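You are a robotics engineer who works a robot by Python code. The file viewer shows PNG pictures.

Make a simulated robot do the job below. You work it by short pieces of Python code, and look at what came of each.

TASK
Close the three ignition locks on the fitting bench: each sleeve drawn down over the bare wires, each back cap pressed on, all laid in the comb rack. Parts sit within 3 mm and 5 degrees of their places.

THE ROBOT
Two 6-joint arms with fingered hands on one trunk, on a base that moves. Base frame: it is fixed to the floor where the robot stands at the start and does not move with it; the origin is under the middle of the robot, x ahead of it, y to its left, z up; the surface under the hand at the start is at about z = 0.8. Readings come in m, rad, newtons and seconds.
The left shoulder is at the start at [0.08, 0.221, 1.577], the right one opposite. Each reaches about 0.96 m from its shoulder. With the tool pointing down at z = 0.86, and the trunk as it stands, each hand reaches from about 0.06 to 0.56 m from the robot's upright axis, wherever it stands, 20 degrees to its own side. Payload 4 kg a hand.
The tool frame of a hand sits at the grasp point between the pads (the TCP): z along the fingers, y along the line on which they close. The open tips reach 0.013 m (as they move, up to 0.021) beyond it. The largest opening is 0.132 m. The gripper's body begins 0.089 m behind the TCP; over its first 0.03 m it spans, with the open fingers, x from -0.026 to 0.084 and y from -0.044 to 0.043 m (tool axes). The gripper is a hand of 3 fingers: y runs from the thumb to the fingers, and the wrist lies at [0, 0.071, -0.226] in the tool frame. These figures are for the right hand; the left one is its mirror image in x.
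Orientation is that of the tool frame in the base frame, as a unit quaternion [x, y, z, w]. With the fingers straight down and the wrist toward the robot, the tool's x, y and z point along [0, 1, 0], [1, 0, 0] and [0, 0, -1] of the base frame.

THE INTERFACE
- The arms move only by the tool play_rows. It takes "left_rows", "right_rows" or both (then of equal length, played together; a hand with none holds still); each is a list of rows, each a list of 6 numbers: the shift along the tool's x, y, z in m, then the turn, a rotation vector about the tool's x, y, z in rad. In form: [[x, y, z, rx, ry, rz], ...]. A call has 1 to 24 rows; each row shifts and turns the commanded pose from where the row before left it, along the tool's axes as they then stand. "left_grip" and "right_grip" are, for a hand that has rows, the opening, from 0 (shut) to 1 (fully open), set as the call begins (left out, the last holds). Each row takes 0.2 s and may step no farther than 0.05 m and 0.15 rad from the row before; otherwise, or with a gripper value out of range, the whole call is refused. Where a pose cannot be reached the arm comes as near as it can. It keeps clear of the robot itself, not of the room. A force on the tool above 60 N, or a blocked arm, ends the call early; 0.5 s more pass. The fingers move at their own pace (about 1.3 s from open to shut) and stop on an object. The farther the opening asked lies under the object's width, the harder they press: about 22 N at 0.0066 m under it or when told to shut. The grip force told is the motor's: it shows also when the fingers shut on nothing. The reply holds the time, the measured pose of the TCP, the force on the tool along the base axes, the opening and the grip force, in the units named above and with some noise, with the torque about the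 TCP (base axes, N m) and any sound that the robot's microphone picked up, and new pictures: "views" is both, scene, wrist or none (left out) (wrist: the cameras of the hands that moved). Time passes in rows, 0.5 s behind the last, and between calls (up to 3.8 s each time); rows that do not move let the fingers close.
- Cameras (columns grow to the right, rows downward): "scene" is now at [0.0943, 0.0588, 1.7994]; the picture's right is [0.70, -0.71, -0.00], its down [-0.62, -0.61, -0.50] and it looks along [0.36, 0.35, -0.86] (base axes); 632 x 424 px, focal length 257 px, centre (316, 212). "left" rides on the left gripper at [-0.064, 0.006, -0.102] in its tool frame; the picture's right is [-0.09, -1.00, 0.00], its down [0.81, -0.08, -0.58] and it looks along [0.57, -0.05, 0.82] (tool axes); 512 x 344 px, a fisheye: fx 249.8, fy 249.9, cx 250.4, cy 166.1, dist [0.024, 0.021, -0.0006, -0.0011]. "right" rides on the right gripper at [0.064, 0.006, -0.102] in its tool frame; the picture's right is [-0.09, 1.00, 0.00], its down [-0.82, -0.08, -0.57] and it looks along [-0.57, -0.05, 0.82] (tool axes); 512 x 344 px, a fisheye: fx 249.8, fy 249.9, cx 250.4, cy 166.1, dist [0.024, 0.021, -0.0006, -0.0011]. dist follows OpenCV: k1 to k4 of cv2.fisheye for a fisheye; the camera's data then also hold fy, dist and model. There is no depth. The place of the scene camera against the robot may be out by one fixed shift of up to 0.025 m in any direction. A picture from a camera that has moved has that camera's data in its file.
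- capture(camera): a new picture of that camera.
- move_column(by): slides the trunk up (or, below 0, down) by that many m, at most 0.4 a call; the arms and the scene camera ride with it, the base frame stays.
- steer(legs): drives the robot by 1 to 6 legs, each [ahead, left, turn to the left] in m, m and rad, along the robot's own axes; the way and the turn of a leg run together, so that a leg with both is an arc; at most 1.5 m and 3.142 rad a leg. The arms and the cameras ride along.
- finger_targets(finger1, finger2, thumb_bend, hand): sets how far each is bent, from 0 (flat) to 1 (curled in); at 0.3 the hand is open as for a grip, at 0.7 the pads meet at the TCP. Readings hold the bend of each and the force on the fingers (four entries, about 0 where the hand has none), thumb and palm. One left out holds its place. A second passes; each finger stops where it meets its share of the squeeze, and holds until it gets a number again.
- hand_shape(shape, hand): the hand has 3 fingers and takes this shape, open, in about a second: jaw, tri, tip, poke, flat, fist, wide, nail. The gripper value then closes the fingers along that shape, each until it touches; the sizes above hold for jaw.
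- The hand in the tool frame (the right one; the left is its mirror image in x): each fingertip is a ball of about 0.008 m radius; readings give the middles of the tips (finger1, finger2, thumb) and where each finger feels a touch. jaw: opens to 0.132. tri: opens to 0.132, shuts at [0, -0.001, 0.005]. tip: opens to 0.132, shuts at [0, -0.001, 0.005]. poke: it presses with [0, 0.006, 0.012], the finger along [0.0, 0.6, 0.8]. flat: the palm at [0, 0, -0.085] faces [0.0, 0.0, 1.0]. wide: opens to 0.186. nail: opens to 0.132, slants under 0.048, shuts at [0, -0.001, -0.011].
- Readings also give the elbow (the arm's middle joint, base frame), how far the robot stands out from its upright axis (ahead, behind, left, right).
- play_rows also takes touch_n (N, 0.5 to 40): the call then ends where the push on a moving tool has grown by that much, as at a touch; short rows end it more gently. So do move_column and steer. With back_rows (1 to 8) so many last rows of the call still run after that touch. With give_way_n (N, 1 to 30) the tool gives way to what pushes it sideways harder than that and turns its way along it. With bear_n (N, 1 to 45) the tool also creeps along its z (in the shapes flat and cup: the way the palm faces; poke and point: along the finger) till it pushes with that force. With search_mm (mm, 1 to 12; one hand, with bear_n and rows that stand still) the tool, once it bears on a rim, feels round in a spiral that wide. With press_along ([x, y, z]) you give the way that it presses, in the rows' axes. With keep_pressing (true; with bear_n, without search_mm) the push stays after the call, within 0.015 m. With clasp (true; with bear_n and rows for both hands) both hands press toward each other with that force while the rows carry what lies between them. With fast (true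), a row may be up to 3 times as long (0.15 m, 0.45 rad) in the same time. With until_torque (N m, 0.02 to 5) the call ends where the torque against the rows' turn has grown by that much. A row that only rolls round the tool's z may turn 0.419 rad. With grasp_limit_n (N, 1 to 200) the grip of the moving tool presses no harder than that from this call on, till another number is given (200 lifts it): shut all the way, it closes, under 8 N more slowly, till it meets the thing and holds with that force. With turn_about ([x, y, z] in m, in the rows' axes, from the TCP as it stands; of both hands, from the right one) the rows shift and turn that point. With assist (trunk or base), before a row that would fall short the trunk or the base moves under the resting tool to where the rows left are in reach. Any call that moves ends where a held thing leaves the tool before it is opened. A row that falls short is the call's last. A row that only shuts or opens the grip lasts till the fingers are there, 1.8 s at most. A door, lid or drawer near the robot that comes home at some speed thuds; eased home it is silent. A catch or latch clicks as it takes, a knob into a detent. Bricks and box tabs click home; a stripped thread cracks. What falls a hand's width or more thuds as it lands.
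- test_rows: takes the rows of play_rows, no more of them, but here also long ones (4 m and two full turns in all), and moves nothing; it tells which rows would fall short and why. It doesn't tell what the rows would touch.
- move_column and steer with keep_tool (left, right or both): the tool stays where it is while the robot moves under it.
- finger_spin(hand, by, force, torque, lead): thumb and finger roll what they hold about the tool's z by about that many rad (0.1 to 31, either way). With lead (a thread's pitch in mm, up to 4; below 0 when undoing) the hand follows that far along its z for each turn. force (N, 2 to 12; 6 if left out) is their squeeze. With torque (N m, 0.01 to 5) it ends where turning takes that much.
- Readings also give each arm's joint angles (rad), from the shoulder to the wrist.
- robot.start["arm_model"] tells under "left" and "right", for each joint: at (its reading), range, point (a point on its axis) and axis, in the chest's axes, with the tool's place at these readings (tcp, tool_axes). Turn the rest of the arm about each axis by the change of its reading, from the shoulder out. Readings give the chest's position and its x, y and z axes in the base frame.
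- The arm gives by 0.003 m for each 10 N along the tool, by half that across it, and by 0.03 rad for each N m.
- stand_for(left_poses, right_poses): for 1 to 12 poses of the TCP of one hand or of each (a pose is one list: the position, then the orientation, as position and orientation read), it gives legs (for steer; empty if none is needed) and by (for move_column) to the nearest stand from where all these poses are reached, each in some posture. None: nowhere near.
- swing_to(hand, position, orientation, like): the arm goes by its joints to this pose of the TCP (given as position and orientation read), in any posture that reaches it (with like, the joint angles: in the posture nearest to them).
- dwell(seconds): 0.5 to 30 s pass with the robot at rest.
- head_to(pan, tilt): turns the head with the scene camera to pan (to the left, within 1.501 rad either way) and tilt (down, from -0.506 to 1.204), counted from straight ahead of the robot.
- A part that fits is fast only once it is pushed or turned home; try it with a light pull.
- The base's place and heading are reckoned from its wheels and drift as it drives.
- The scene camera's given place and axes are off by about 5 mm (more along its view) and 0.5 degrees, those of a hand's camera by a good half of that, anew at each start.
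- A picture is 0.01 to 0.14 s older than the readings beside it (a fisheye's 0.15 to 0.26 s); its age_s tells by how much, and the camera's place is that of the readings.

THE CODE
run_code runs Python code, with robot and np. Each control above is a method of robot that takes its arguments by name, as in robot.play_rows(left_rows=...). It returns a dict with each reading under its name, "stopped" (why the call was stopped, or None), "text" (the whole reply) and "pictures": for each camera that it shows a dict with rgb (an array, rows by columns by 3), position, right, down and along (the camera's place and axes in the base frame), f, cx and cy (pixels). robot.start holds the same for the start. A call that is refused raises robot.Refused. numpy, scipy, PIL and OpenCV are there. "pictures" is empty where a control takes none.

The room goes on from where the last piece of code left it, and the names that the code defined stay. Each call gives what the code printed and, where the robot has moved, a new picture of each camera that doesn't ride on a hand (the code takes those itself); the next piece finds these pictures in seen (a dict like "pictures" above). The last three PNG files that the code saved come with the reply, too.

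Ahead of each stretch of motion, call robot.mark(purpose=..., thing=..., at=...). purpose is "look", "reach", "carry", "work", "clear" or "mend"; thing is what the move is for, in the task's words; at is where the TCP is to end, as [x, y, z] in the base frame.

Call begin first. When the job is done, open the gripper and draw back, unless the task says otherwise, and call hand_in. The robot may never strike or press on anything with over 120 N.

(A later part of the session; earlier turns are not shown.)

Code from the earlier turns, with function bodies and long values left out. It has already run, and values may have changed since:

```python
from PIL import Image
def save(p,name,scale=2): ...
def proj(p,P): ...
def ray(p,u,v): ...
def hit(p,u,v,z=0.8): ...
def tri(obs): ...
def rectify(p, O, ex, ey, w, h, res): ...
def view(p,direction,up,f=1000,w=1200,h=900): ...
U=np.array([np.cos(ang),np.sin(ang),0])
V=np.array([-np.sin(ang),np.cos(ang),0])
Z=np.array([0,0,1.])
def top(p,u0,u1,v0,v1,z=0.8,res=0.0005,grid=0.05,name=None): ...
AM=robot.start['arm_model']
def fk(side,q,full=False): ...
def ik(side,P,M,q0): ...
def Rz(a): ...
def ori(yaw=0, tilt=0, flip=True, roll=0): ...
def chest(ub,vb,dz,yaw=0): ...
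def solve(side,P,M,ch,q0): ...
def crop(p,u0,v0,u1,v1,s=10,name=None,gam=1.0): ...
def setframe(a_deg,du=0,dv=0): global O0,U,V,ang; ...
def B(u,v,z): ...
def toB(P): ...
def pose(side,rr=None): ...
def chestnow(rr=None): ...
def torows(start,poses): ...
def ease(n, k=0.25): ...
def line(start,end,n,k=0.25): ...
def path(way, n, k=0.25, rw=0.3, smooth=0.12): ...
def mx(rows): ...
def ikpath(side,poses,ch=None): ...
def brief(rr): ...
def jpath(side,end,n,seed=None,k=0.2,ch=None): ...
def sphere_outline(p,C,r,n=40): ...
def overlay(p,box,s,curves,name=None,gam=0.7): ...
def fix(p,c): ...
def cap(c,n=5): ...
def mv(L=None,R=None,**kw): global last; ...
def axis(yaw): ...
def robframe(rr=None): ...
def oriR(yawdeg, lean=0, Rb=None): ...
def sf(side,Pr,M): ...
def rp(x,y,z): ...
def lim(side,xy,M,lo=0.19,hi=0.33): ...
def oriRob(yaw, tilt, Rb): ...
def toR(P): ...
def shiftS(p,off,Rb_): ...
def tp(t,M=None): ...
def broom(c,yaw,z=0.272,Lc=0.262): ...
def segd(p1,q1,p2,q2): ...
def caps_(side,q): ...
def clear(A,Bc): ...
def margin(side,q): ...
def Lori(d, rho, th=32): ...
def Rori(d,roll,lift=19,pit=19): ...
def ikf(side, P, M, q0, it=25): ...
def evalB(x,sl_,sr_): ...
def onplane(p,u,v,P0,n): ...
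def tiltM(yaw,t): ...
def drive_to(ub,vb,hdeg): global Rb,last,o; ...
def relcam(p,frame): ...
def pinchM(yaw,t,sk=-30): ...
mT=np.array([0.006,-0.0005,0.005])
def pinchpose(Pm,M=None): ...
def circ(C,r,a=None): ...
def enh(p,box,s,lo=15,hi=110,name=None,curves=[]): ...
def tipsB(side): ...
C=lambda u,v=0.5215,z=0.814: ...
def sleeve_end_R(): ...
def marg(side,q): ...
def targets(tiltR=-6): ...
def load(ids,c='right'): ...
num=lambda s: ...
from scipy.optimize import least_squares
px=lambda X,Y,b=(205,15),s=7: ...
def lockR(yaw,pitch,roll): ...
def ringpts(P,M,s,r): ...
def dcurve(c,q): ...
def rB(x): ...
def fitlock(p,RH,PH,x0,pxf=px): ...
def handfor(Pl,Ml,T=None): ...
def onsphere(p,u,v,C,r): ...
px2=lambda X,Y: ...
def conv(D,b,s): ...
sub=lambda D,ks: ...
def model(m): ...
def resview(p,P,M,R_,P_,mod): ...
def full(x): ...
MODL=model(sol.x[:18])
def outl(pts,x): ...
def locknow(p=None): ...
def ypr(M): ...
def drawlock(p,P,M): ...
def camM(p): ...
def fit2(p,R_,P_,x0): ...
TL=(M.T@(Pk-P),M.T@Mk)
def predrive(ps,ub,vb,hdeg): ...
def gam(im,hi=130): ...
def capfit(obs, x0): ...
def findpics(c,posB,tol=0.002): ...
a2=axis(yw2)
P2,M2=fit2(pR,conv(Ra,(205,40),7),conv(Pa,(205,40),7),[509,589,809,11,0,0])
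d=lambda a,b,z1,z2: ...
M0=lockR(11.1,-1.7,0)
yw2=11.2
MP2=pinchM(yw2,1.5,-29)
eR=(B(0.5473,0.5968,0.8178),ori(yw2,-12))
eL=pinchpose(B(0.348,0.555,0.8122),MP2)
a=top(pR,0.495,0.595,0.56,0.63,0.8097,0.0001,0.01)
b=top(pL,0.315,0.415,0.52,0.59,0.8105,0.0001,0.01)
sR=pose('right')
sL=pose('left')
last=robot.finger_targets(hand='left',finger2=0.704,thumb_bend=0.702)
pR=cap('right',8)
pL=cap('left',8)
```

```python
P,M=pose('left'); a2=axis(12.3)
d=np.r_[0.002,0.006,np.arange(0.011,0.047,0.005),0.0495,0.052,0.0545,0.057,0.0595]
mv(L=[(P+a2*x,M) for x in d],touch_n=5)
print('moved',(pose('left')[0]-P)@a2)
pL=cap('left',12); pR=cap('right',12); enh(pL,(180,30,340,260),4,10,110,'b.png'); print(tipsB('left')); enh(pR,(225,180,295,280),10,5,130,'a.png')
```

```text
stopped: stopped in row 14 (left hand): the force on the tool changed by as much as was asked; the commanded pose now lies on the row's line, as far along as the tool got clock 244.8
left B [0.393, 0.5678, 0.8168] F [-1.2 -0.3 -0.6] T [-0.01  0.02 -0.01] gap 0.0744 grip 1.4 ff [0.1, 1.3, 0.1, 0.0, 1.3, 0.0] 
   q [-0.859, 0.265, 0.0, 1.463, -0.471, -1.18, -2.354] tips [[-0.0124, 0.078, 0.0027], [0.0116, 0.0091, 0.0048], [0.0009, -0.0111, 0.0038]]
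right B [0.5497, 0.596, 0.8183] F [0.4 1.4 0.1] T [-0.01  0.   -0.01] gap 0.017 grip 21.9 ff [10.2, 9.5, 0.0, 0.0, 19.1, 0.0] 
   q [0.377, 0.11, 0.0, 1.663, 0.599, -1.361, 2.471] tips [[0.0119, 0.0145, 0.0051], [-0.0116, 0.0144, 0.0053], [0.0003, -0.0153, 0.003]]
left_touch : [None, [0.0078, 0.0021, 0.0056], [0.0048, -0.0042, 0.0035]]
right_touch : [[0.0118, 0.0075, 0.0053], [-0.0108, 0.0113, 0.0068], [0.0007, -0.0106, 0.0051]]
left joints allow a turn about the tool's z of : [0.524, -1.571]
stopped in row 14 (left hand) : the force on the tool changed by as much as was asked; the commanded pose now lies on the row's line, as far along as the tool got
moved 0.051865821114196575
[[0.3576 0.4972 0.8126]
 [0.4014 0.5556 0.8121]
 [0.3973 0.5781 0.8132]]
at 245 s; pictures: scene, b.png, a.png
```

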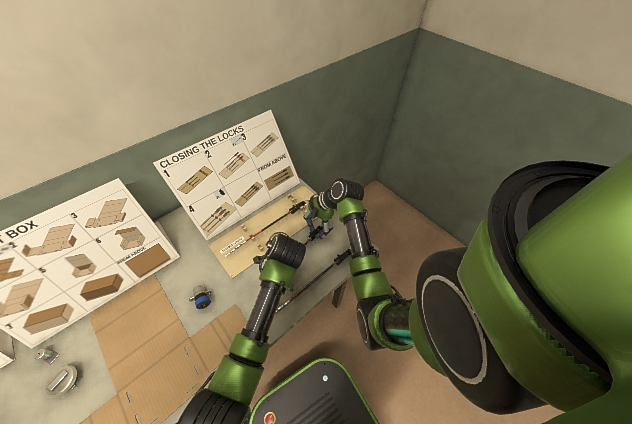

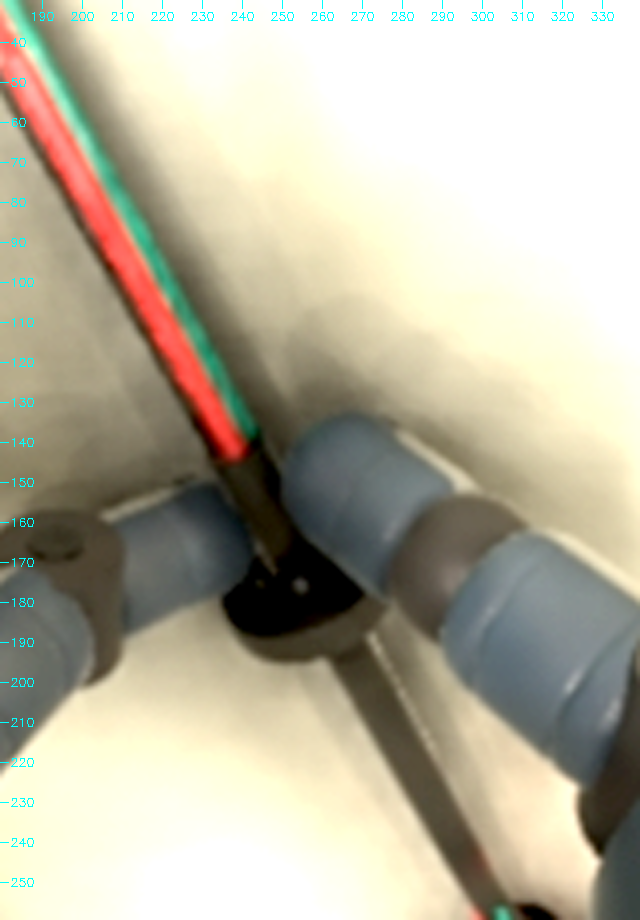

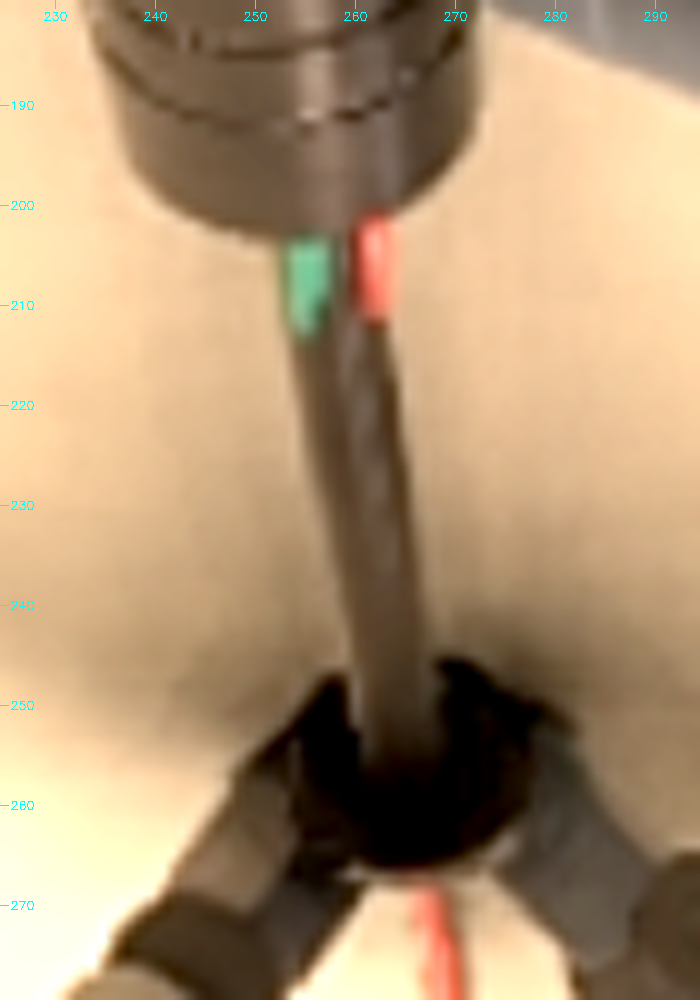

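```python
Cb=hit(pR,254.3,188.5,0.8097); print('back centre',toB(Cb),toB(hit(pR,254,204,0.8207)), 'bare behind',np.linalg.norm(hit(pL,237.5,144,0.811)-hit(pL,181,42,0.808)))
a2=axis(11.8); n2=np.cross(Z,a2)
MV2=pinchM(11.8,2,-26)
Cc=Cb-a2*0.003; Cc[2]=0.8108
e=pinchpose(Cc-a2*0.024+n2*0.0008,MV2)
robot.mark(purpose='work',thing='back cap of the second ignition lock',at=[float(x) for x in e[0]+a2*0.016])
last=robot.finger_targets(hand='left',finger2=0.682,thumb_bend=0.684); print(tipsB('left'))
sL=pose('left'); w=(sL[0]+a2*0.015-Z*0.0012,MP2)
Lp=path([sL,w,e],12,k=0.2); print(mx(torows(sL,Lp)),np.round(ikpath('left',Lp)[-1],2))
mv(L=Lp)
pL=cap('left',12); pR=cap('right',12); enh(pL,(200,130,310,240),9,8,90,'b.png'); print(tipsB('left')); enh(pR,(220,160,305,245),10,5,110,'a.png')
```

```text
back centre [0.5141 0.5919 0.8097] [0.5134 0.5923 0.8207] bare behind 0.05556879007908475
[[0.3575 0.4973 0.8128]
 [0.4015 0.5538 0.8123]
 [0.3967 0.5803 0.8136]]
(12, np.float64(0.0089), np.float64(0.007)) [-0.91  0.55  0.    1.02 -0.55 -1.09 -2.16  0.  ]
stopped: None clock 249.0
left B [0.4801, 0.5879, 0.8147] F [-0.2 -0.3  1.8] T [0.04 0.   0.  ] gap 0.0771 grip 1.2 ff [0.0, 0.1, 0.1, 0.0, 1.8, 0.0] 
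   q [-0.909, 0.538, 0.0, 1.045, -0.546, -1.105, -2.175] tips [[-0.0124, 0.078, 0.0027], [0.0124, 0.0108, 0.0048], [0.0002, -0.0144, 0.0051]]
right B [0.5494, 0.5959, 0.8184] F [ 0.1  0.9 -0.7] T [-0.02 -0.01  0.02] gap 0.017 grip 22.3 ff [10.1, 9.5, 0.0, 0.0, 18.8, 0.0] 
   q [0.375, 0.11, 0.0, 1.665, 0.597, -1.361, 2.471] tips [[0.0119, 0.0145, 0.0051], [-0.0116, 0.0144, 0.0053], [0.0003, -0.0153, 0.003]]
left_touch : [None, None, [-0.0036, -0.0153, 0.0143]]
right_touch : [[0.0114, 0.0074, 0.0044], [-0.0115, 0.0099, 0.0076], [-0.0005, -0.0112, 0.005]]
left joints allow a turn about the tool's z of : [0.524, -0.698]
[[0.4487 0.5155 0.8108]
 [0.4896 0.5743 0.8102]
 [0.4841 0.6018 0.8098]]
at 249 s; pictures: scene, b.png, a.png
```

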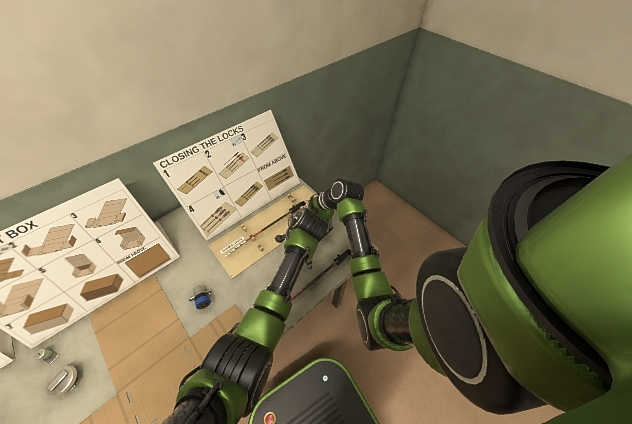

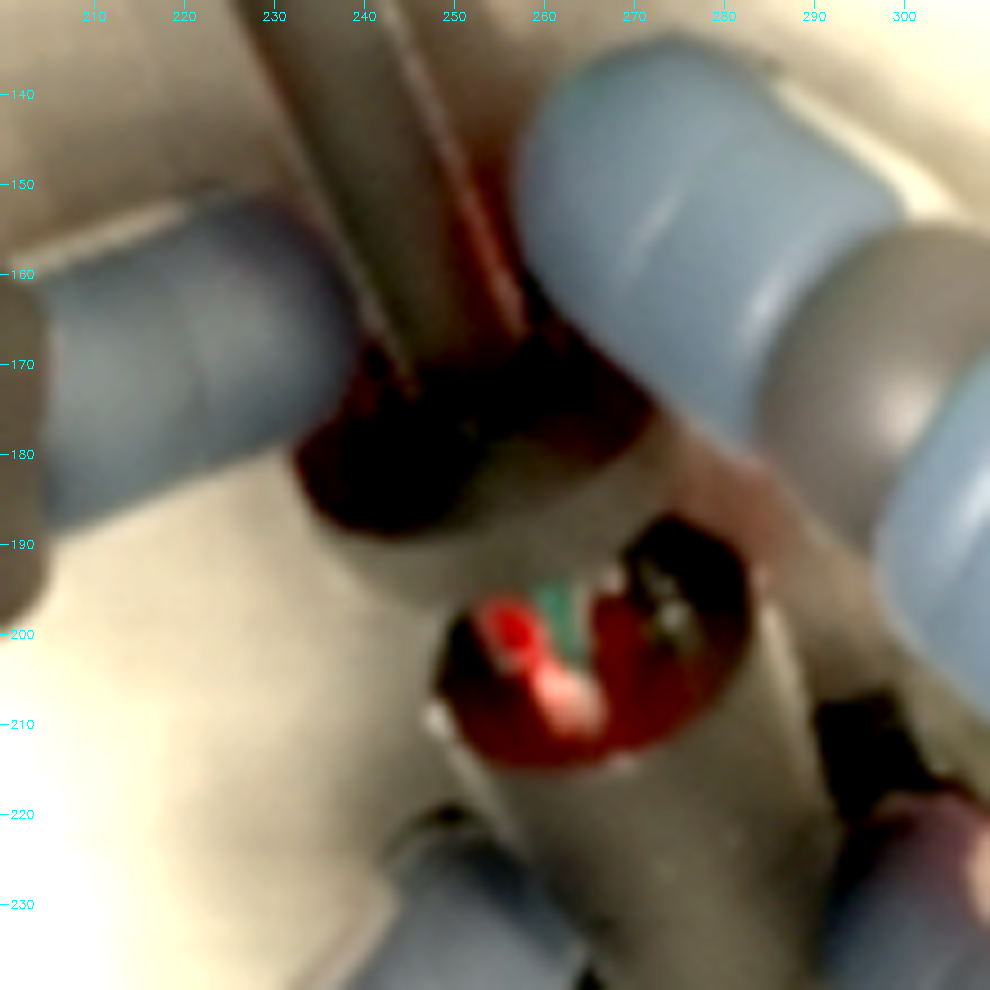

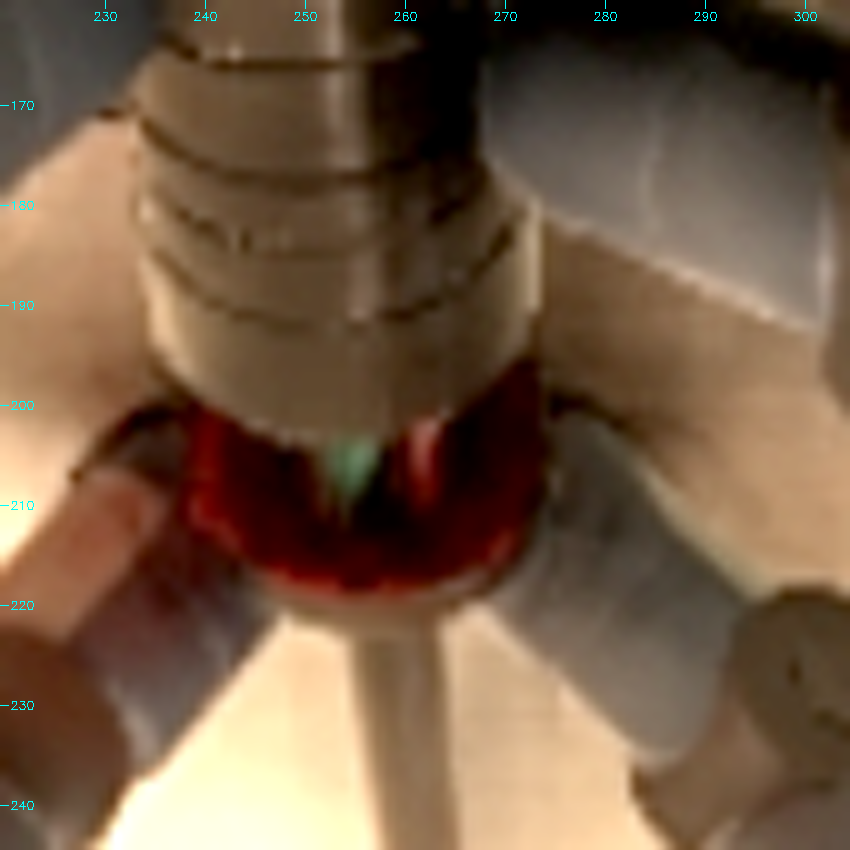

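```python
P,M=pose('left')
d=np.r_[0.002,0.005,0.008,0.011,0.0135,np.arange(0.0155,0.0305,0.0016)]
mv(L=[(P+a2*x+Z*0.0011*min(1,x/0.005),M) for x in d],touch_n=22); print(tipsB('left'))
pL=cap('left',12); pR=cap('right',12); enh(pL,(200,130,310,230),9,8,80,'b.png'); enh(pR,(220,160,305,240),10,5,90,'a.png')
```

```text
stopped: None clock 252.7
left B [0.505, 0.594, 0.8154] F [-12.   -3.3   2.7] T [ 0.05  0.07 -0.21] gap 0.0765 grip 7.2 ff [0.0, 11.7, 0.1, 0.1, 3.1, 0.0] 
   q [-0.923, 0.644, 0.0, 0.862, -0.571, -1.051, -2.124] tips [[-0.0124, 0.078, 0.0027], [0.0124, 0.0108, 0.0048], [-0.0002, -0.0131, 0.0033]]
right B [0.5516, 0.5996, 0.8194] F [10.   3.9  1.9] T [ 0.   -0.05  0.07] gap 0.017 grip 21.9 ff [10.1, 9.2, 0.0, 0.0, 20.4, 0.0] 
   q [0.379, 0.113, 0.0, 1.663, 0.595, -1.361, 2.466] tips [[0.012, 0.0133, 0.0038], [-0.0121, 0.0137, 0.005], [0.0007, -0.0171, 0.0036]]
left_touch : [None, [0.0153, 0.0079, 0.0052], [-0.0028, -0.0134, 0.0116]]
right_touch : [[0.011, 0.0067, 0.0044], [-0.0116, 0.0093, 0.0071], [0.001, -0.0119, 0.005]]
left joints allow a turn about the tool's z of : [0.524, -0.175]
[[0.4733 0.5217 0.812 ]
 [0.5144 0.5804 0.8108]
 [0.5082 0.6067 0.8122]]
at 253 s; pictures: scene, b.png, a.png
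```

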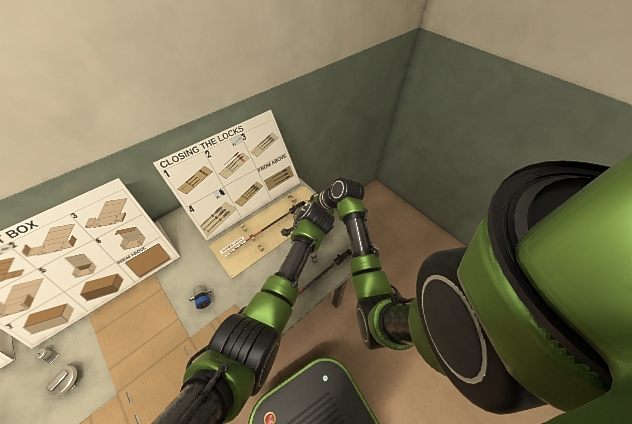

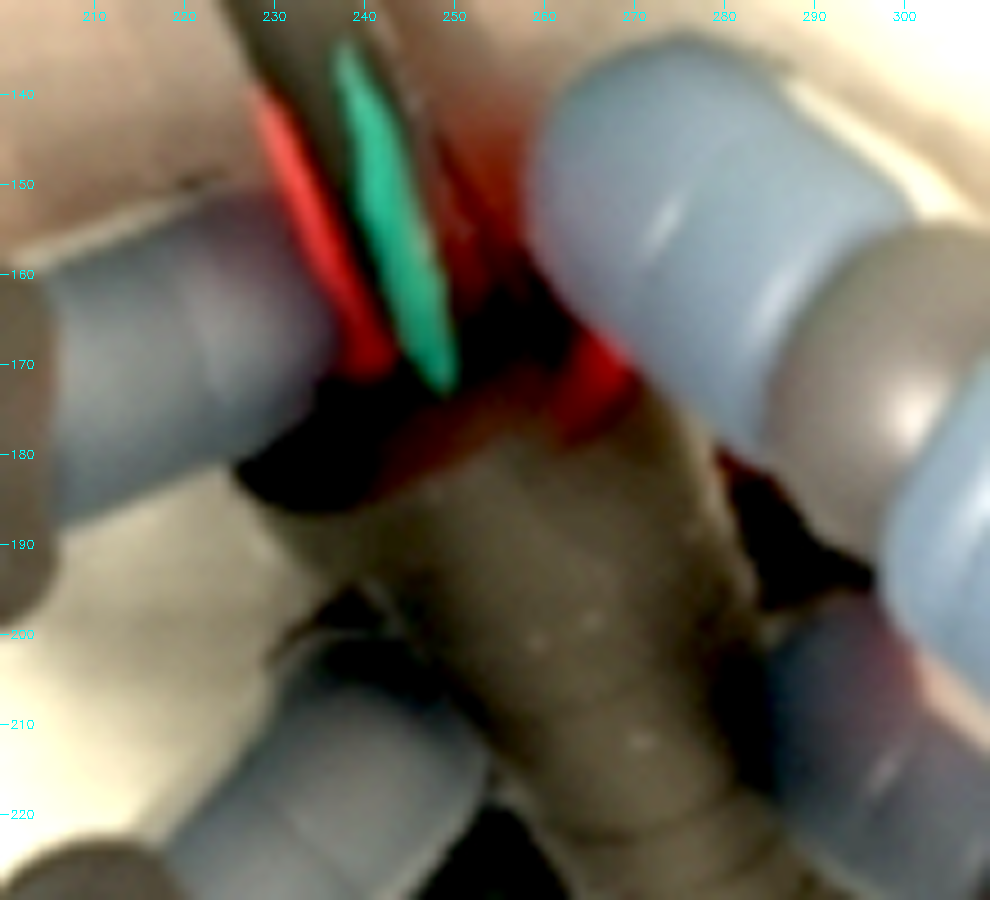

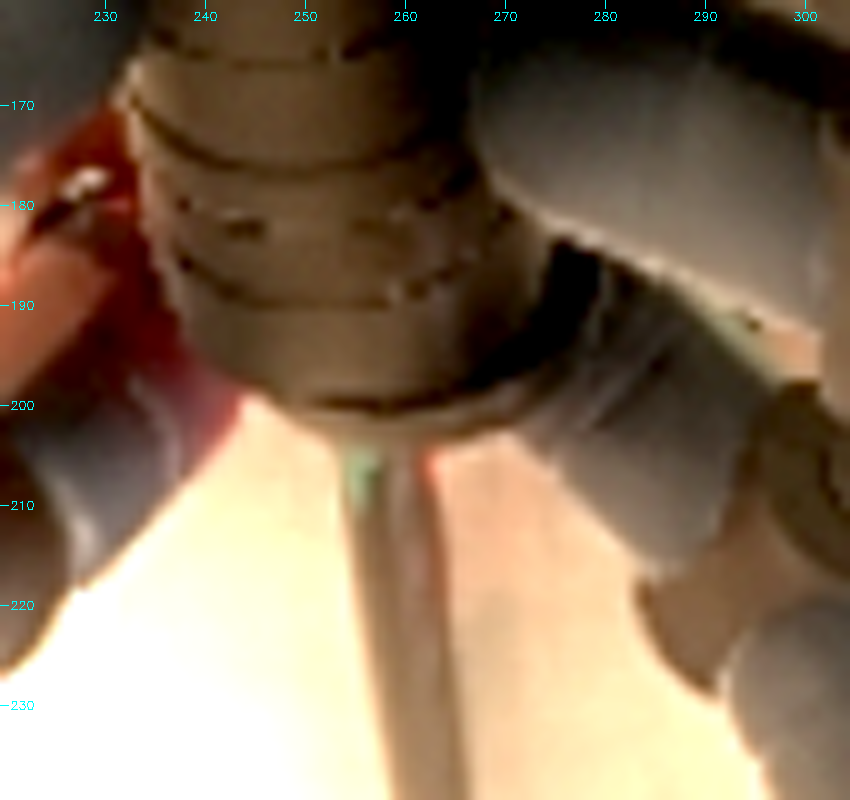

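```python
P,M=pose('left')
robot.mark(purpose='mend',thing='back cap of the second ignition lock',at=[float(x) for x in P+n2*0.003])
w=[(-0.0025,0,0.0004),(-0.0048,0.0005,0.0008),(-0.0052,0.002,0.0008),(-0.0052,0.0035,0.0008),(-0.0052,0.0048,0.0008),(-0.0052,0.0048,0.0008)]
mv(L=[(P+a2*x+n2*y+Z*z,M) for x,y,z in w]); print(tipsB('left'))
pL=cap('left',12); pR=cap('right',12); enh(pL,(200,130,310,230),9,8,80,'b.png'); enh(pR,(220,160,305,240),10,5,90,'a.png')
```

```text
stopped: None clock 254.5
left B [0.5026, 0.5984, 0.8146] F [-5.7 -2.6 -0.5] T [ 0.02  0.02 -0.1 ] gap 0.0764 grip 4.9 ff [0.1, 8.1, 0.0, 0.0, 0.5, 0.1] 
   q [-0.915, 0.632, 0.0, 0.887, -0.564, -1.052, -2.136] tips [[-0.0124, 0.078, 0.0027], [0.0115, 0.0122, 0.005], [-0.0002, -0.0131, 0.0033]]
right B [0.5507, 0.5974, 0.8201] F [4.9 3.2 1.7] T [ 0.02  0.03 -0.01] gap 0.017 grip 21.8 ff [10.2, 9.8, 0.0, 0.0, 20.8, 0.0] 
   q [0.377, 0.112, 0.0, 1.665, 0.597, -1.361, 2.471] tips [[0.012, 0.0133, 0.0038], [-0.0117, 0.0142, 0.0033], [0.0007, -0.0171, 0.0036]]
left_touch : [None, [0.0143, 0.0081, 0.0053], [-0.0004, -0.0105, 0.0111]]
right_touch : [[0.0108, 0.0076, 0.004], [-0.0109, 0.0093, 0.0078], [0.0008, -0.0129, 0.0045]]
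left joints allow a turn about the tool's z of : [0.524, -0.349]
heard : snap
[[0.4709 0.5261 0.811 ]
 [0.5108 0.5837 0.8098]
 [0.5058 0.6111 0.8114]]
at 255 s; pictures: scene, b.png, a.png
```

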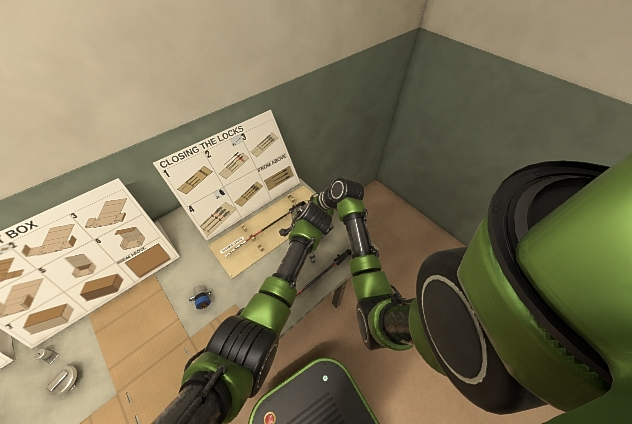

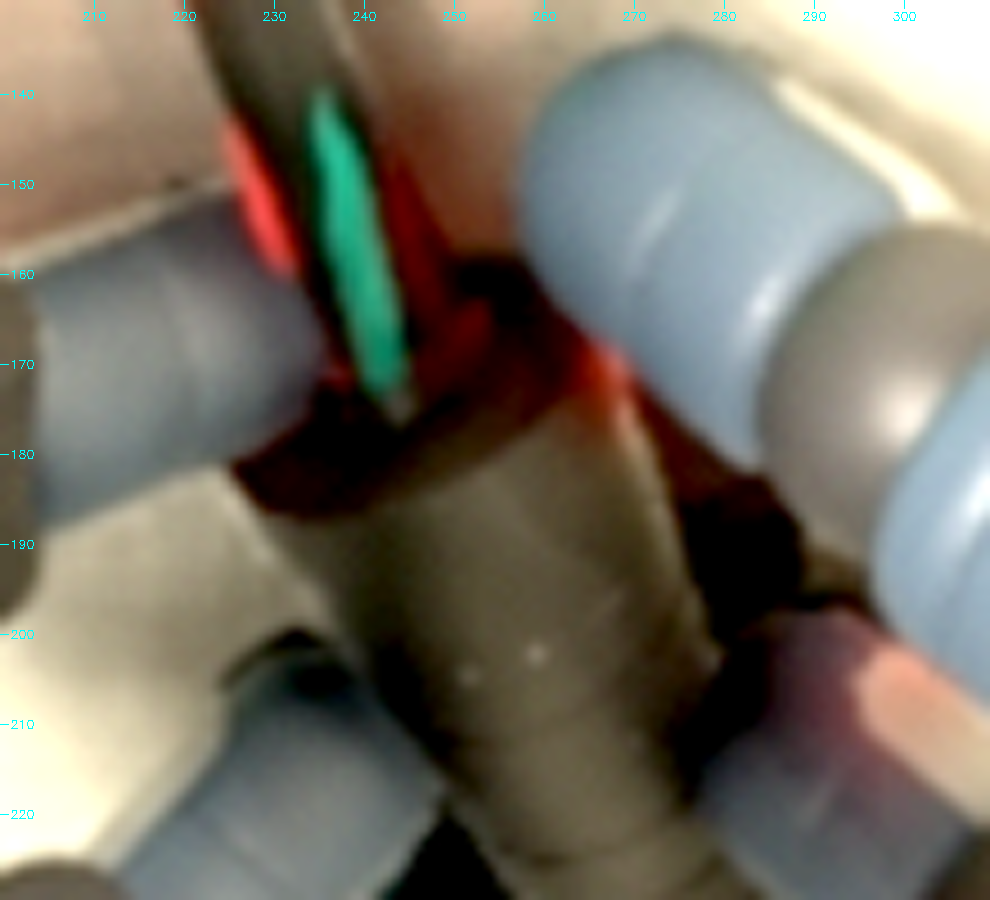

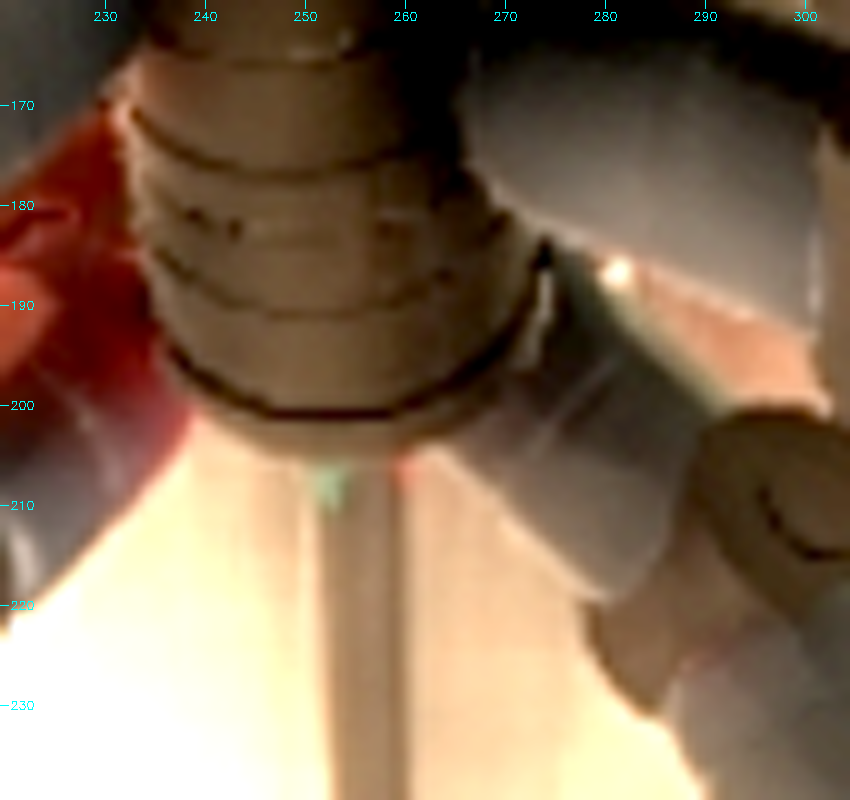

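```python
import inspect
print(MODL); print(TL)
brief(last)
ps=cap('scene',5); pr=cap('right',5); pl=cap('left',5)
save(ps,'s.png',2); save(pr,'r.png',2); save(pl,'l.png',2)
```

```text
(array([0.    , 0.0042, 0.013 , 0.0191, 0.024 , 0.0322, 0.0392, 0.0489]), array([0.012 , 0.012 , 0.0112, 0.011 , 0.0107, 0.0104, 0.01  , 0.0096]), {'t1': array([0.0603, 0.0057, 0.0026]), 't2': array([ 0.0603, -0.0057,  0.0026]), 't3': array([0.0549, 0.0048, 0.0026]), 't4': array([ 0.0549, -0.0048,  0.0026]), 'lro': array([0.0197, 0.0179, 0.0033]), 'lfo': array([0.0252, 0.0179, 0.0033])})
(array([-0.0032,  0.0083,  0.0116]), array([[ 0.9531, -0.2731, -0.1305],
       [-0.2352, -0.9396,  0.2486],
       [-0.1905, -0.2062, -0.9598]]))
stopped: None clock 254.5
left B [0.5026, 0.5984, 0.8146] F [-5.7 -2.6 -0.5] T [ 0.02  0.02 -0.1 ] gap 0.0764 grip 4.9 ff [0.1, 8.1, 0.0, 0.0, 0.5, 0.1] 
   q [-0.915, 0.632, 0.0, 0.887, -0.564, -1.052, -2.136] tips [[-0.0124, 0.078, 0.0027], [0.0115, 0.0122, 0.005], [-0.0002, -0.0131, 0.0033]]
right B [0.5507, 0.5974, 0.8201] F [4.9 3.2 1.7] T [ 0.02  0.03 -0.01] gap 0.017 grip 21.8 ff [10.2, 9.8, 0.0, 0.0, 20.8, 0.0] 
   q [0.377, 0.112, 0.0, 1.665, 0.597, -1.361, 2.471] tips [[0.012, 0.0133, 0.0038], [-0.0117, 0.0142, 0.0033], [0.0007, -0.0171, 0.0036]]
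left_touch : [None, [0.0143, 0.0081, 0.0053], [-0.0004, -0.0105, 0.0111]]
right_touch : [[0.0108, 0.0076, 0.004], [-0.0109, 0.0093, 0.0078], [0.0008, -0.0129, 0.0045]]
left joints allow a turn about the tool's z of : [0.524, -0.349]
heard : snap
at 255 s; pictures: s.png, r.png, l.png
```

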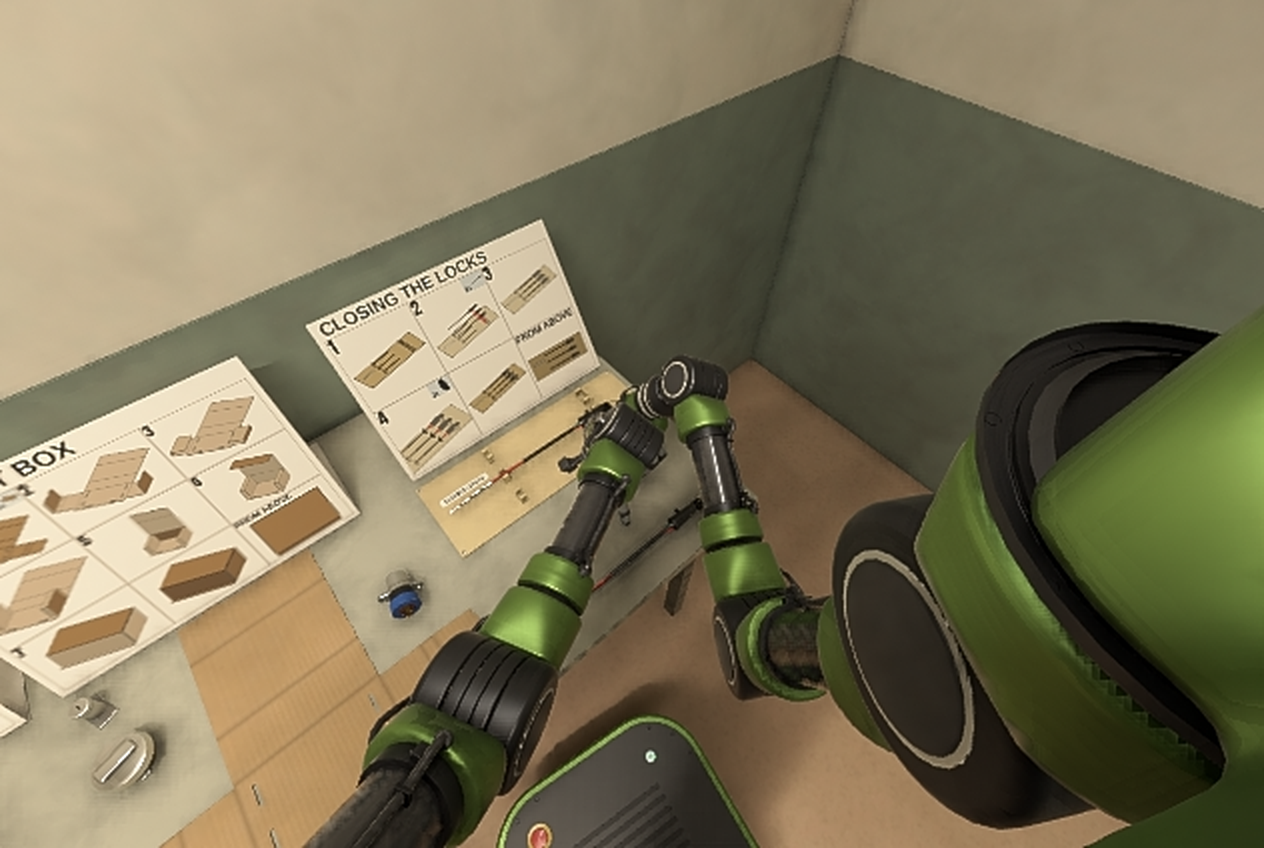

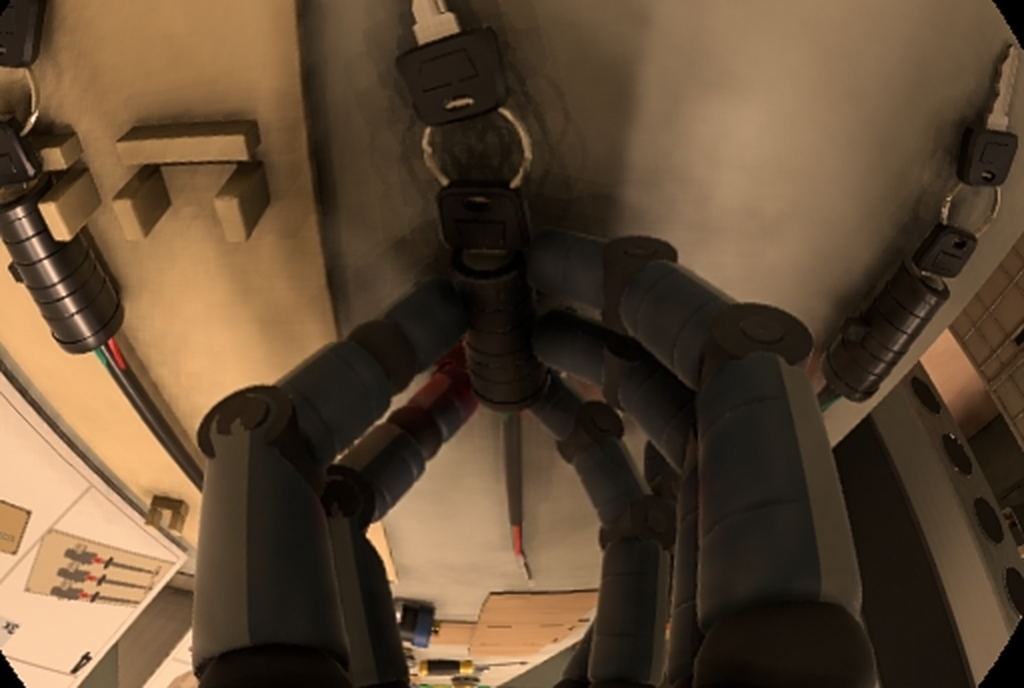

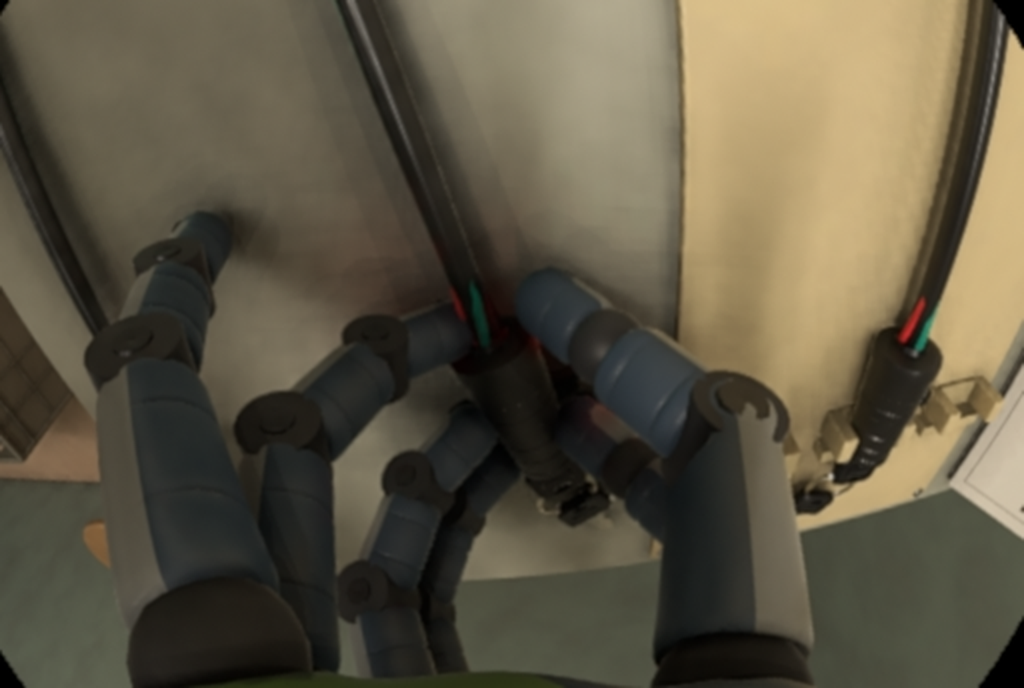

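```python
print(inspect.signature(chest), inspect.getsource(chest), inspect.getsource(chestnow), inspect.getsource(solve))
PL,ML=pose('left'); PR,MR=pose('right')
print(np.round([[ML[:,i]@a for a in (U,V,Z)] for i in range(3)],2)); print(tipsB('left')); print(tipsB('right'))
print(AM['left']['range'],AM['right']['range'], mT)
print({k:last[k] for k in last if 'chest' in k or 'elbow' in k})
```

```text
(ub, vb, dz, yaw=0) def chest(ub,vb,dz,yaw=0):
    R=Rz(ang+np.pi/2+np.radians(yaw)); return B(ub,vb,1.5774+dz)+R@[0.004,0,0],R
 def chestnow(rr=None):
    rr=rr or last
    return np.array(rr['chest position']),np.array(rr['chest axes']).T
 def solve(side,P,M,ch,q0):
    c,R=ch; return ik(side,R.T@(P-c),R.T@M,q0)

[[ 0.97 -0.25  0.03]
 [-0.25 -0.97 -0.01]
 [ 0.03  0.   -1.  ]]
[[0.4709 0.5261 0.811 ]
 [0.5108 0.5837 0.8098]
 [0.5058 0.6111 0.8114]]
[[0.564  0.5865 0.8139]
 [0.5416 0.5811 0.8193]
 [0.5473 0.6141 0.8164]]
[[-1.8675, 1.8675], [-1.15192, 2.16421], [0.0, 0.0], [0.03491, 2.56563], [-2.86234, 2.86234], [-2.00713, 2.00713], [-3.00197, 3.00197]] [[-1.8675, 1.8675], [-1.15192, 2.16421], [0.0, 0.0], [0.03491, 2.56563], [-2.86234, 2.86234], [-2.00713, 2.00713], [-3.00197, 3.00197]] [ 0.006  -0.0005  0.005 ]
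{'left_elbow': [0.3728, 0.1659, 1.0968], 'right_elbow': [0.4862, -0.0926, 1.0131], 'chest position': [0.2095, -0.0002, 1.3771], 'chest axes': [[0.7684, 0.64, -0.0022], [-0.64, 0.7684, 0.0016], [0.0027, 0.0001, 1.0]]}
at 255 s; pictures: none, as the robot has not moved
```

```python
def gpose(ub,vb,zc,yaw,s=0.009,sk=-18,pit=0,dz=0.0018):
    Ml=lockR(yaw,pit,0); Pl=B(ub,vb,zc); M0=ori(sk,0); Mh=Ml@lockR(0,0,0).T@M0
    Pm=Pl+Ml@np.array([s,0,dz]); return (Pm-Mh@np.array([0.006,-0.0005,0.0045]),Mh)
tests={'g2':gpose(0.514,0.592,0.8097,11.5),'h2':gpose(0.533,0.778,0.905,0,pit=-9),'p2':gpose(0.533,0.778,0.816,0),'g1':gpose(0.523,0.467,0.8095,-1),'u1':gpose(0.523,0.467,0.91,-1,pit=-9),'h1':gpose(0.533,0.674,0.905,0,pit=-9),'p1':gpose(0.533,0.674,0.816,0)}
for st in [(0.159,0.135,80.4),(0.10,0.135,88),(0.06,0.135,88),(0.06,0.135,82),(0.10,0.135,80),(0.06,0.135,75)]:
    c,R=chest(st[0],st[1],-0.2,st[2]-90); print(st)
    for k,(P,M) in tests.items():
        q,e=ikf('right',R.T@(P-c),R.T@M,last['right_joint angles'],40); print('  ',k,np.round(q,2),round(e,4))
```

```text
(0.159, 0.135, 80.4)
   g2 [ 0.16 -0.04  0.    1.83  0.15 -1.12  2.91] 0.0
   h2 [ 0.12  0.53  0.    1.33  0.11 -1.21  3.  ] 0.0672
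   p2 [ 0.06  0.48  0.    1.15 -0.07 -0.94  3.  ] 0.0778
   g1 [ 0.29 -0.35  0.    2.11  0.09 -1.08  3.  ] 0.0001
   u1 [ 0.42 -0.22  0.    2.32  0.27 -1.48  3.  ] 0.0004
   h1 [ 0.19  0.27  0.    1.74  0.14 -1.36  3.  ] 0.0535
   p1 [ 0.11  0.19  0.    1.58 -0.03 -1.08  3.  ] 0.0563
(0.1, 0.135, 88)
   g2 [ 0.49 -0.04  0.    1.83  0.28 -1.16  2.7 ] 0.0
   h2 [ 0.39  0.51  0.    1.36  0.19 -1.24  3.  ] 0.0264
   p2 [ 0.32  0.45  0.    1.21  0.03 -0.96  3.  ] 0.0265
   g1 [ 0.71 -0.31  0.    2.08  0.28 -1.14  2.7 ] 0.0001
   u1 [ 0.8  -0.17  0.    2.27  0.4  -1.56  2.8 ] 0.0001
   h1 [ 0.48  0.27  0.    1.74  0.24 -1.39  3.  ] 0.0082
   p1 [ 0.41  0.17  0.    1.6   0.09 -1.09  3.  ] 0.0
(0.06, 0.135, 88)
   g2 [ 0.58  0.02  0.    1.77  0.34 -1.18  2.61] 0.0
   h2 [ 0.45  0.56  0.    1.28  0.23 -1.22  3.  ] 0.0042
   p2 [ 0.39  0.49  0.    1.13  0.09 -0.94  3.  ] 0.0001
   g1 [ 0.81 -0.23  0.    2.02  0.34 -1.18  2.6 ] 0.0001
   u1 [ 0.88 -0.08  0.    2.19  0.44 -1.59  2.74] 0.0002
   h1 [ 0.55  0.32  0.    1.67  0.28 -1.38  2.96] 0.0
   p1 [ 0.49  0.22  0.    1.54  0.15 -1.08  2.91] 0.0
(0.06, 0.135, 82)
   g2 [ 0.43  0.06  0.    1.72  0.31 -1.16  2.65] 0.0
   h2 [ 0.32  0.62  0.    1.18  0.22 -1.18  3.  ] 0.0101
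   p2 [ 0.26  0.56  0.    1.02  0.07 -0.89  3.  ] 0.0092
   g1 [ 0.63 -0.2   0.    1.99  0.3  -1.16  2.67] 0.0
   u1 [ 0.71 -0.06  0.    2.16  0.41 -1.57  2.79] 0.0
   h1 [ 0.41  0.36  0.    1.6   0.26 -1.35  2.98] 0.0
   p1 [ 0.34  0.27  0.    1.47  0.12 -1.06  2.95] 0.0
(0.1, 0.135, 80)
   g2 [ 0.29  0.03  0.    1.76  0.25 -1.14  2.76] 0.0
   h2 [ 0.21  0.59  0.    1.23  0.17 -1.18  3.  ] 0.0343
   p2 [ 0.15  0.54  0.    1.06  0.01 -0.9   3.  ] 0.0388
   g1 [ 0.47 -0.26  0.    2.04  0.22 -1.12  2.8 ] 0.0
   u1 [ 0.57 -0.12  0.    2.22  0.35 -1.53  2.88] 0.0
   h1 [ 0.29  0.33  0.    1.65  0.21 -1.35  3.  ] 0.0194
   p1 [ 0.22  0.24  0.    1.51  0.06 -1.06  3.  ] 0.0141
(0.06, 0.135, 75)
   g2 [ 0.26  0.12  0.    1.65  0.29 -1.13  2.69] 0.0
   h2 [ 0.17  0.7   0.    1.04  0.21 -1.11  3.  ] 0.0144
   p2 [ 0.11  0.66  0.    0.85  0.05 -0.82  3.  ] 0.0177
   g1 [ 0.44 -0.15  0.    1.95  0.25 -1.15  2.75] 0.0
   u1 [ 0.52 -0.01  0.    2.11  0.37 -1.54  2.84] 0.0
   h1 [ 0.25  0.42  0.    1.51  0.24 -1.31  3.  ] 0.0023
   p1 [ 0.19  0.34  0.    1.37  0.1  -1.02  2.98] 0.0
at 255 s; pictures: none, as the robot has not moved
```

```python
print({k:last[k] for k in last if 'stand' in k or 'robot' in k})
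for st in [(0.02,0.135,88),(0.0,0.135,86),(0.02,0.135,84)]:
    c,R=chest(st[0],st[1],-0.2,st[2]-90); print(st)
    for k,(P,M) in tests.items():
        q,e=ikf('right',R.T@(P-c),R.T@M,last['right_joint angles'],40); print('  ',k,np.round(q,2),round(e,4))
PL,ML=pose('left')
for yw in (-14,20,50,80):
    M=ori(yw,0); c,R=chestnow()
    q,e=ikf('left',R.T@(B(0.12,0.47,0.98)-c),R.T@M,last['left_joint angles'],60); print(yw,np.round(q,2),round(e,4))
for yw in (-14,-40,-70):
    M=ori(yw,0); c,R=chestnow()
    q,e=ikf('left',R.T@(B(0.12,0.47,0.98)-c),R.T@M,last['left_joint angles'],60); print(yw,np.round(q,2),round(e,4))
```

```text
{'robot x, y, heading': [0.2087, -0.0012, 0.697], 'stands out': [0.588, 0.29, 0.319, 0.442]}
(0.02, 0.135, 88)
   g2 [ 0.66  0.09  0.    1.69  0.39 -1.2   2.53] 0.0
   h2 [ 0.51  0.62  0.    1.18  0.27 -1.2   2.94] 0.0001
   p2 [ 0.46  0.56  0.    1.03  0.14 -0.9   2.92] 0.0002
   g1 [ 0.89 -0.15  0.    1.95  0.39 -1.22  2.52] 0.0001
   u1 [ 0.95  0.    0.    2.1   0.48 -1.62  2.68] 0.0
   h1 [ 0.62  0.38  0.    1.58  0.32 -1.37  2.89] 0.0
   p1 [ 0.56  0.28  0.    1.46  0.2  -1.07  2.83] 0.0
(0.0, 0.135, 86)
   g2 [ 0.65  0.13  0.    1.63  0.4  -1.19  2.5 ] 0.0
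   h2 [ 0.49  0.67  0.    1.08  0.29 -1.16  2.91] 0.0002
   p2 [ 0.44  0.61  0.    0.93  0.16 -0.87  2.88] 0.0003
   g1 [ 0.87 -0.1   0.    1.9   0.4  -1.22  2.51] 0.0001
   u1 [ 0.93  0.05  0.    2.04  0.48 -1.61  2.67] 0.0002
   h1 [ 0.6   0.42  0.    1.51  0.33 -1.35  2.87] 0.0
   p1 [ 0.54  0.33  0.    1.39  0.22 -1.05  2.8 ] 0.0
(0.02, 0.135, 84)
   g2 [ 0.56  0.11  0.    1.66  0.37 -1.18  2.55] 0.0
   h2 [ 0.42  0.66  0.    1.11  0.26 -1.16  2.96] 0.0001
   p2 [ 0.37  0.6   0.    0.95  0.13 -0.87  2.94] 0.0002
   g1 [ 0.77 -0.13  0.    1.93  0.36 -1.2   2.57] 0.0
   u1 [ 0.84  0.01  0.    2.08  0.46 -1.6   2.71] 0.0001
   h1 [ 0.52  0.4   0.    1.53  0.31 -1.35  2.91] 0.0
   p1 [ 0.46  0.31  0.    1.41  0.18 -1.05  2.85] 0.0
-14 [-0.59 -0.28  0.    2.57 -0.32 -1.66 -2.76] 0.0048
20 [-0.71 -0.19  0.    2.5  -0.7  -1.94 -2.3 ] 0.0
50 [-0.73 -0.07  0.    2.41 -0.93 -2.01 -2.01] 0.0891
80 [-0.75  0.07  0.    2.33 -1.17 -2.01 -1.81] 0.2227
-14 [-0.59 -0.28  0.    2.57 -0.32 -1.66 -2.76] 0.0048
-40 [-0.45 -0.3   0.    2.57  0.05 -1.6  -3.  ] 0.0635
-70 [-0.3  -0.19  0.    2.54  0.47 -1.78 -3.  ] 0.2048
at 255 s; pictures: none, as the robot has not moved
```

```python
PL,ML=pose('left')
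park=(B(0.2,0.5,0.96),ori(-5,0))
robot.mark(purpose='clear',thing='back cap of lock 2',at=[float(x) for x in park[0]])
ways=[(PL,ML),(PL-0.003*a2+0.001*Z,ML),(PL-0.005*a2+0.03*Z,ML),(PL-0.03*a2+0.08*Z,ML),park]
pp=path(ways,18,smooth=0.04); rows=torows(pose('left'),pp); print(mx(rows)); print(np.round([toB(p) for p,m in pp],3)); print(np.round(ikpath('left',pp)[::3],2))
mv(L=pp)
```

```text
(18, np.float64(0.026), np.float64(0.015))
[[0.5   0.598 0.82 ]
 [0.498 0.598 0.832]
 [0.495 0.597 0.849]
 [0.485 0.595 0.871]
 [0.471 0.591 0.892]
 [0.449 0.584 0.9  ]
 [0.425 0.576 0.906]
 [0.401 0.568 0.912]
 [0.377 0.56  0.918]
 [0.353 0.552 0.923]
 [0.329 0.544 0.929]
 [0.305 0.536 0.935]
 [0.281 0.527 0.941]
 [0.257 0.519 0.946]
 [0.235 0.512 0.952]
 [0.218 0.506 0.956]
 [0.206 0.502 0.958]
 [0.2   0.5   0.96 ]]
[[-0.9   0.63  0.    0.9  -0.55 -1.06 -2.15  0.  ]
 [-0.9   0.57  0.    1.16 -0.5  -1.22 -2.27  0.  ]
 [-0.88  0.41  0.    1.51 -0.48 -1.4  -2.36  0.  ]
 [-0.85  0.25  0.    1.81 -0.49 -1.53 -2.41  0.  ]
 [-0.81  0.09  0.    2.07 -0.5  -1.63 -2.46  0.  ]
 [-0.76 -0.04  0.    2.27 -0.5  -1.7  -2.51  0.  ]]
stopped: None clock 258.8
left B [0.1992, 0.4975, 0.9596] F [-0.7 -0.1 -0.1] T [ 0.   -0.04  0.02] gap 0.0765 grip 0.0 ff [0.0, 0.0, 0.0, 0.0, 0.0, 0.0] 
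   q [-0.766, -0.089, 0.0, 2.337, -0.504, -1.714, -2.503] tips [[-0.0124, 0.078, 0.0027], [0.0122, 0.0117, 0.0047], [-0.0002, -0.0131, 0.0033]]
right B [0.5491, 0.5975, 0.8185] F [0.7 0.3 1. ] T [-0.    0.08 -0.01] gap 0.0166 grip 21.9 ff [10.4, 10.5, 0.0, 0.0, 19.4, 0.0] 
   q [0.377, 0.112, 0.0, 1.662, 0.599, -1.363, 2.471] tips [[0.012, 0.0133, 0.0038], [-0.0123, 0.0135, 0.0051], [0.0007, -0.0171, 0.0036]]
right_touch : [[0.0127, 0.0079, 0.0037], [-0.0114, 0.0091, 0.0078], [0.0008, -0.0126, 0.0043]]
left joints allow a turn about the tool's z of : [0.524, -0.524]
at 259 s; pictures: scene
```

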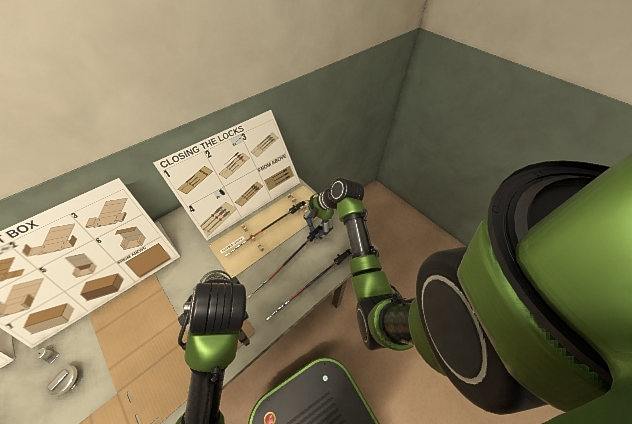

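```python
PR,MR=pose('right'); g2=gpose(0.513,0.592,0.8097,11.5)
hov=(g2[0]+0.035*Z,g2[1])
robot.mark(purpose='reach',thing='lock 2',at=[float(x) for x in hov[0]])
pp=[(PR,MR)]*2+path([(PR,MR),(PR+0.022*Z,MR),hov],8,smooth=0.15); print(mx(torows((PR,MR),pp))); print(np.round([toB(p) for p,m in pp],3))
mv(L=[pose('left')]*len(pp),R=pp,right_grip=0.29,left_grip=0.5)
pr=cap('right',5); save(pr,'r.png',2)
```

```text
(10, np.float64(0.0113), np.float64(0.068))
[[0.549 0.597 0.818]
 [0.549 0.597 0.818]
 [0.549 0.597 0.827]
 [0.547 0.597 0.838]
 [0.542 0.597 0.843]
 [0.536 0.596 0.845]
 [0.53  0.595 0.847]
 [0.524 0.595 0.849]
 [0.518 0.594 0.85 ]
 [0.516 0.594 0.851]]
stopped: None clock 262.3
left B [0.1992, 0.4979, 0.9596] F [ 0.3 -0.1  0.2] T [-0.01 -0.01  0.01] gap 0.0661 grip 0.1 ff [0.0, 0.1, 0.0, 0.0, 0.0, 0.1] 
   q [-0.766, -0.086, 0.0, 2.335, -0.51, -1.719, -2.498] tips [[-0.0125, 0.0417, 0.001], [0.0119, 0.0405, 0.0009], [-0.0008, -0.0426, 0.0003]]
right B [0.5154, 0.5931, 0.8497] F [0.1 0.1 0.8] T [0.01 0.02 0.  ] gap 0.039 grip 0.0 ff [0.1, 0.1, 0.1, 0.1, 0.1, 0.1] 
   q [0.155, -0.021, 0.0, 1.922, 0.143, -1.215, 2.925] tips [[0.0127, 0.0274, 0.0046], [-0.0123, 0.028, 0.0055], [0.0004, -0.0283, 0.0041]]
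left joints allow a turn about the tool's z of : [0.524, -0.524]
right joints allow a turn about the tool's z of : [0.0, -1.571]
at 262 s; pictures: scene, r.png
```

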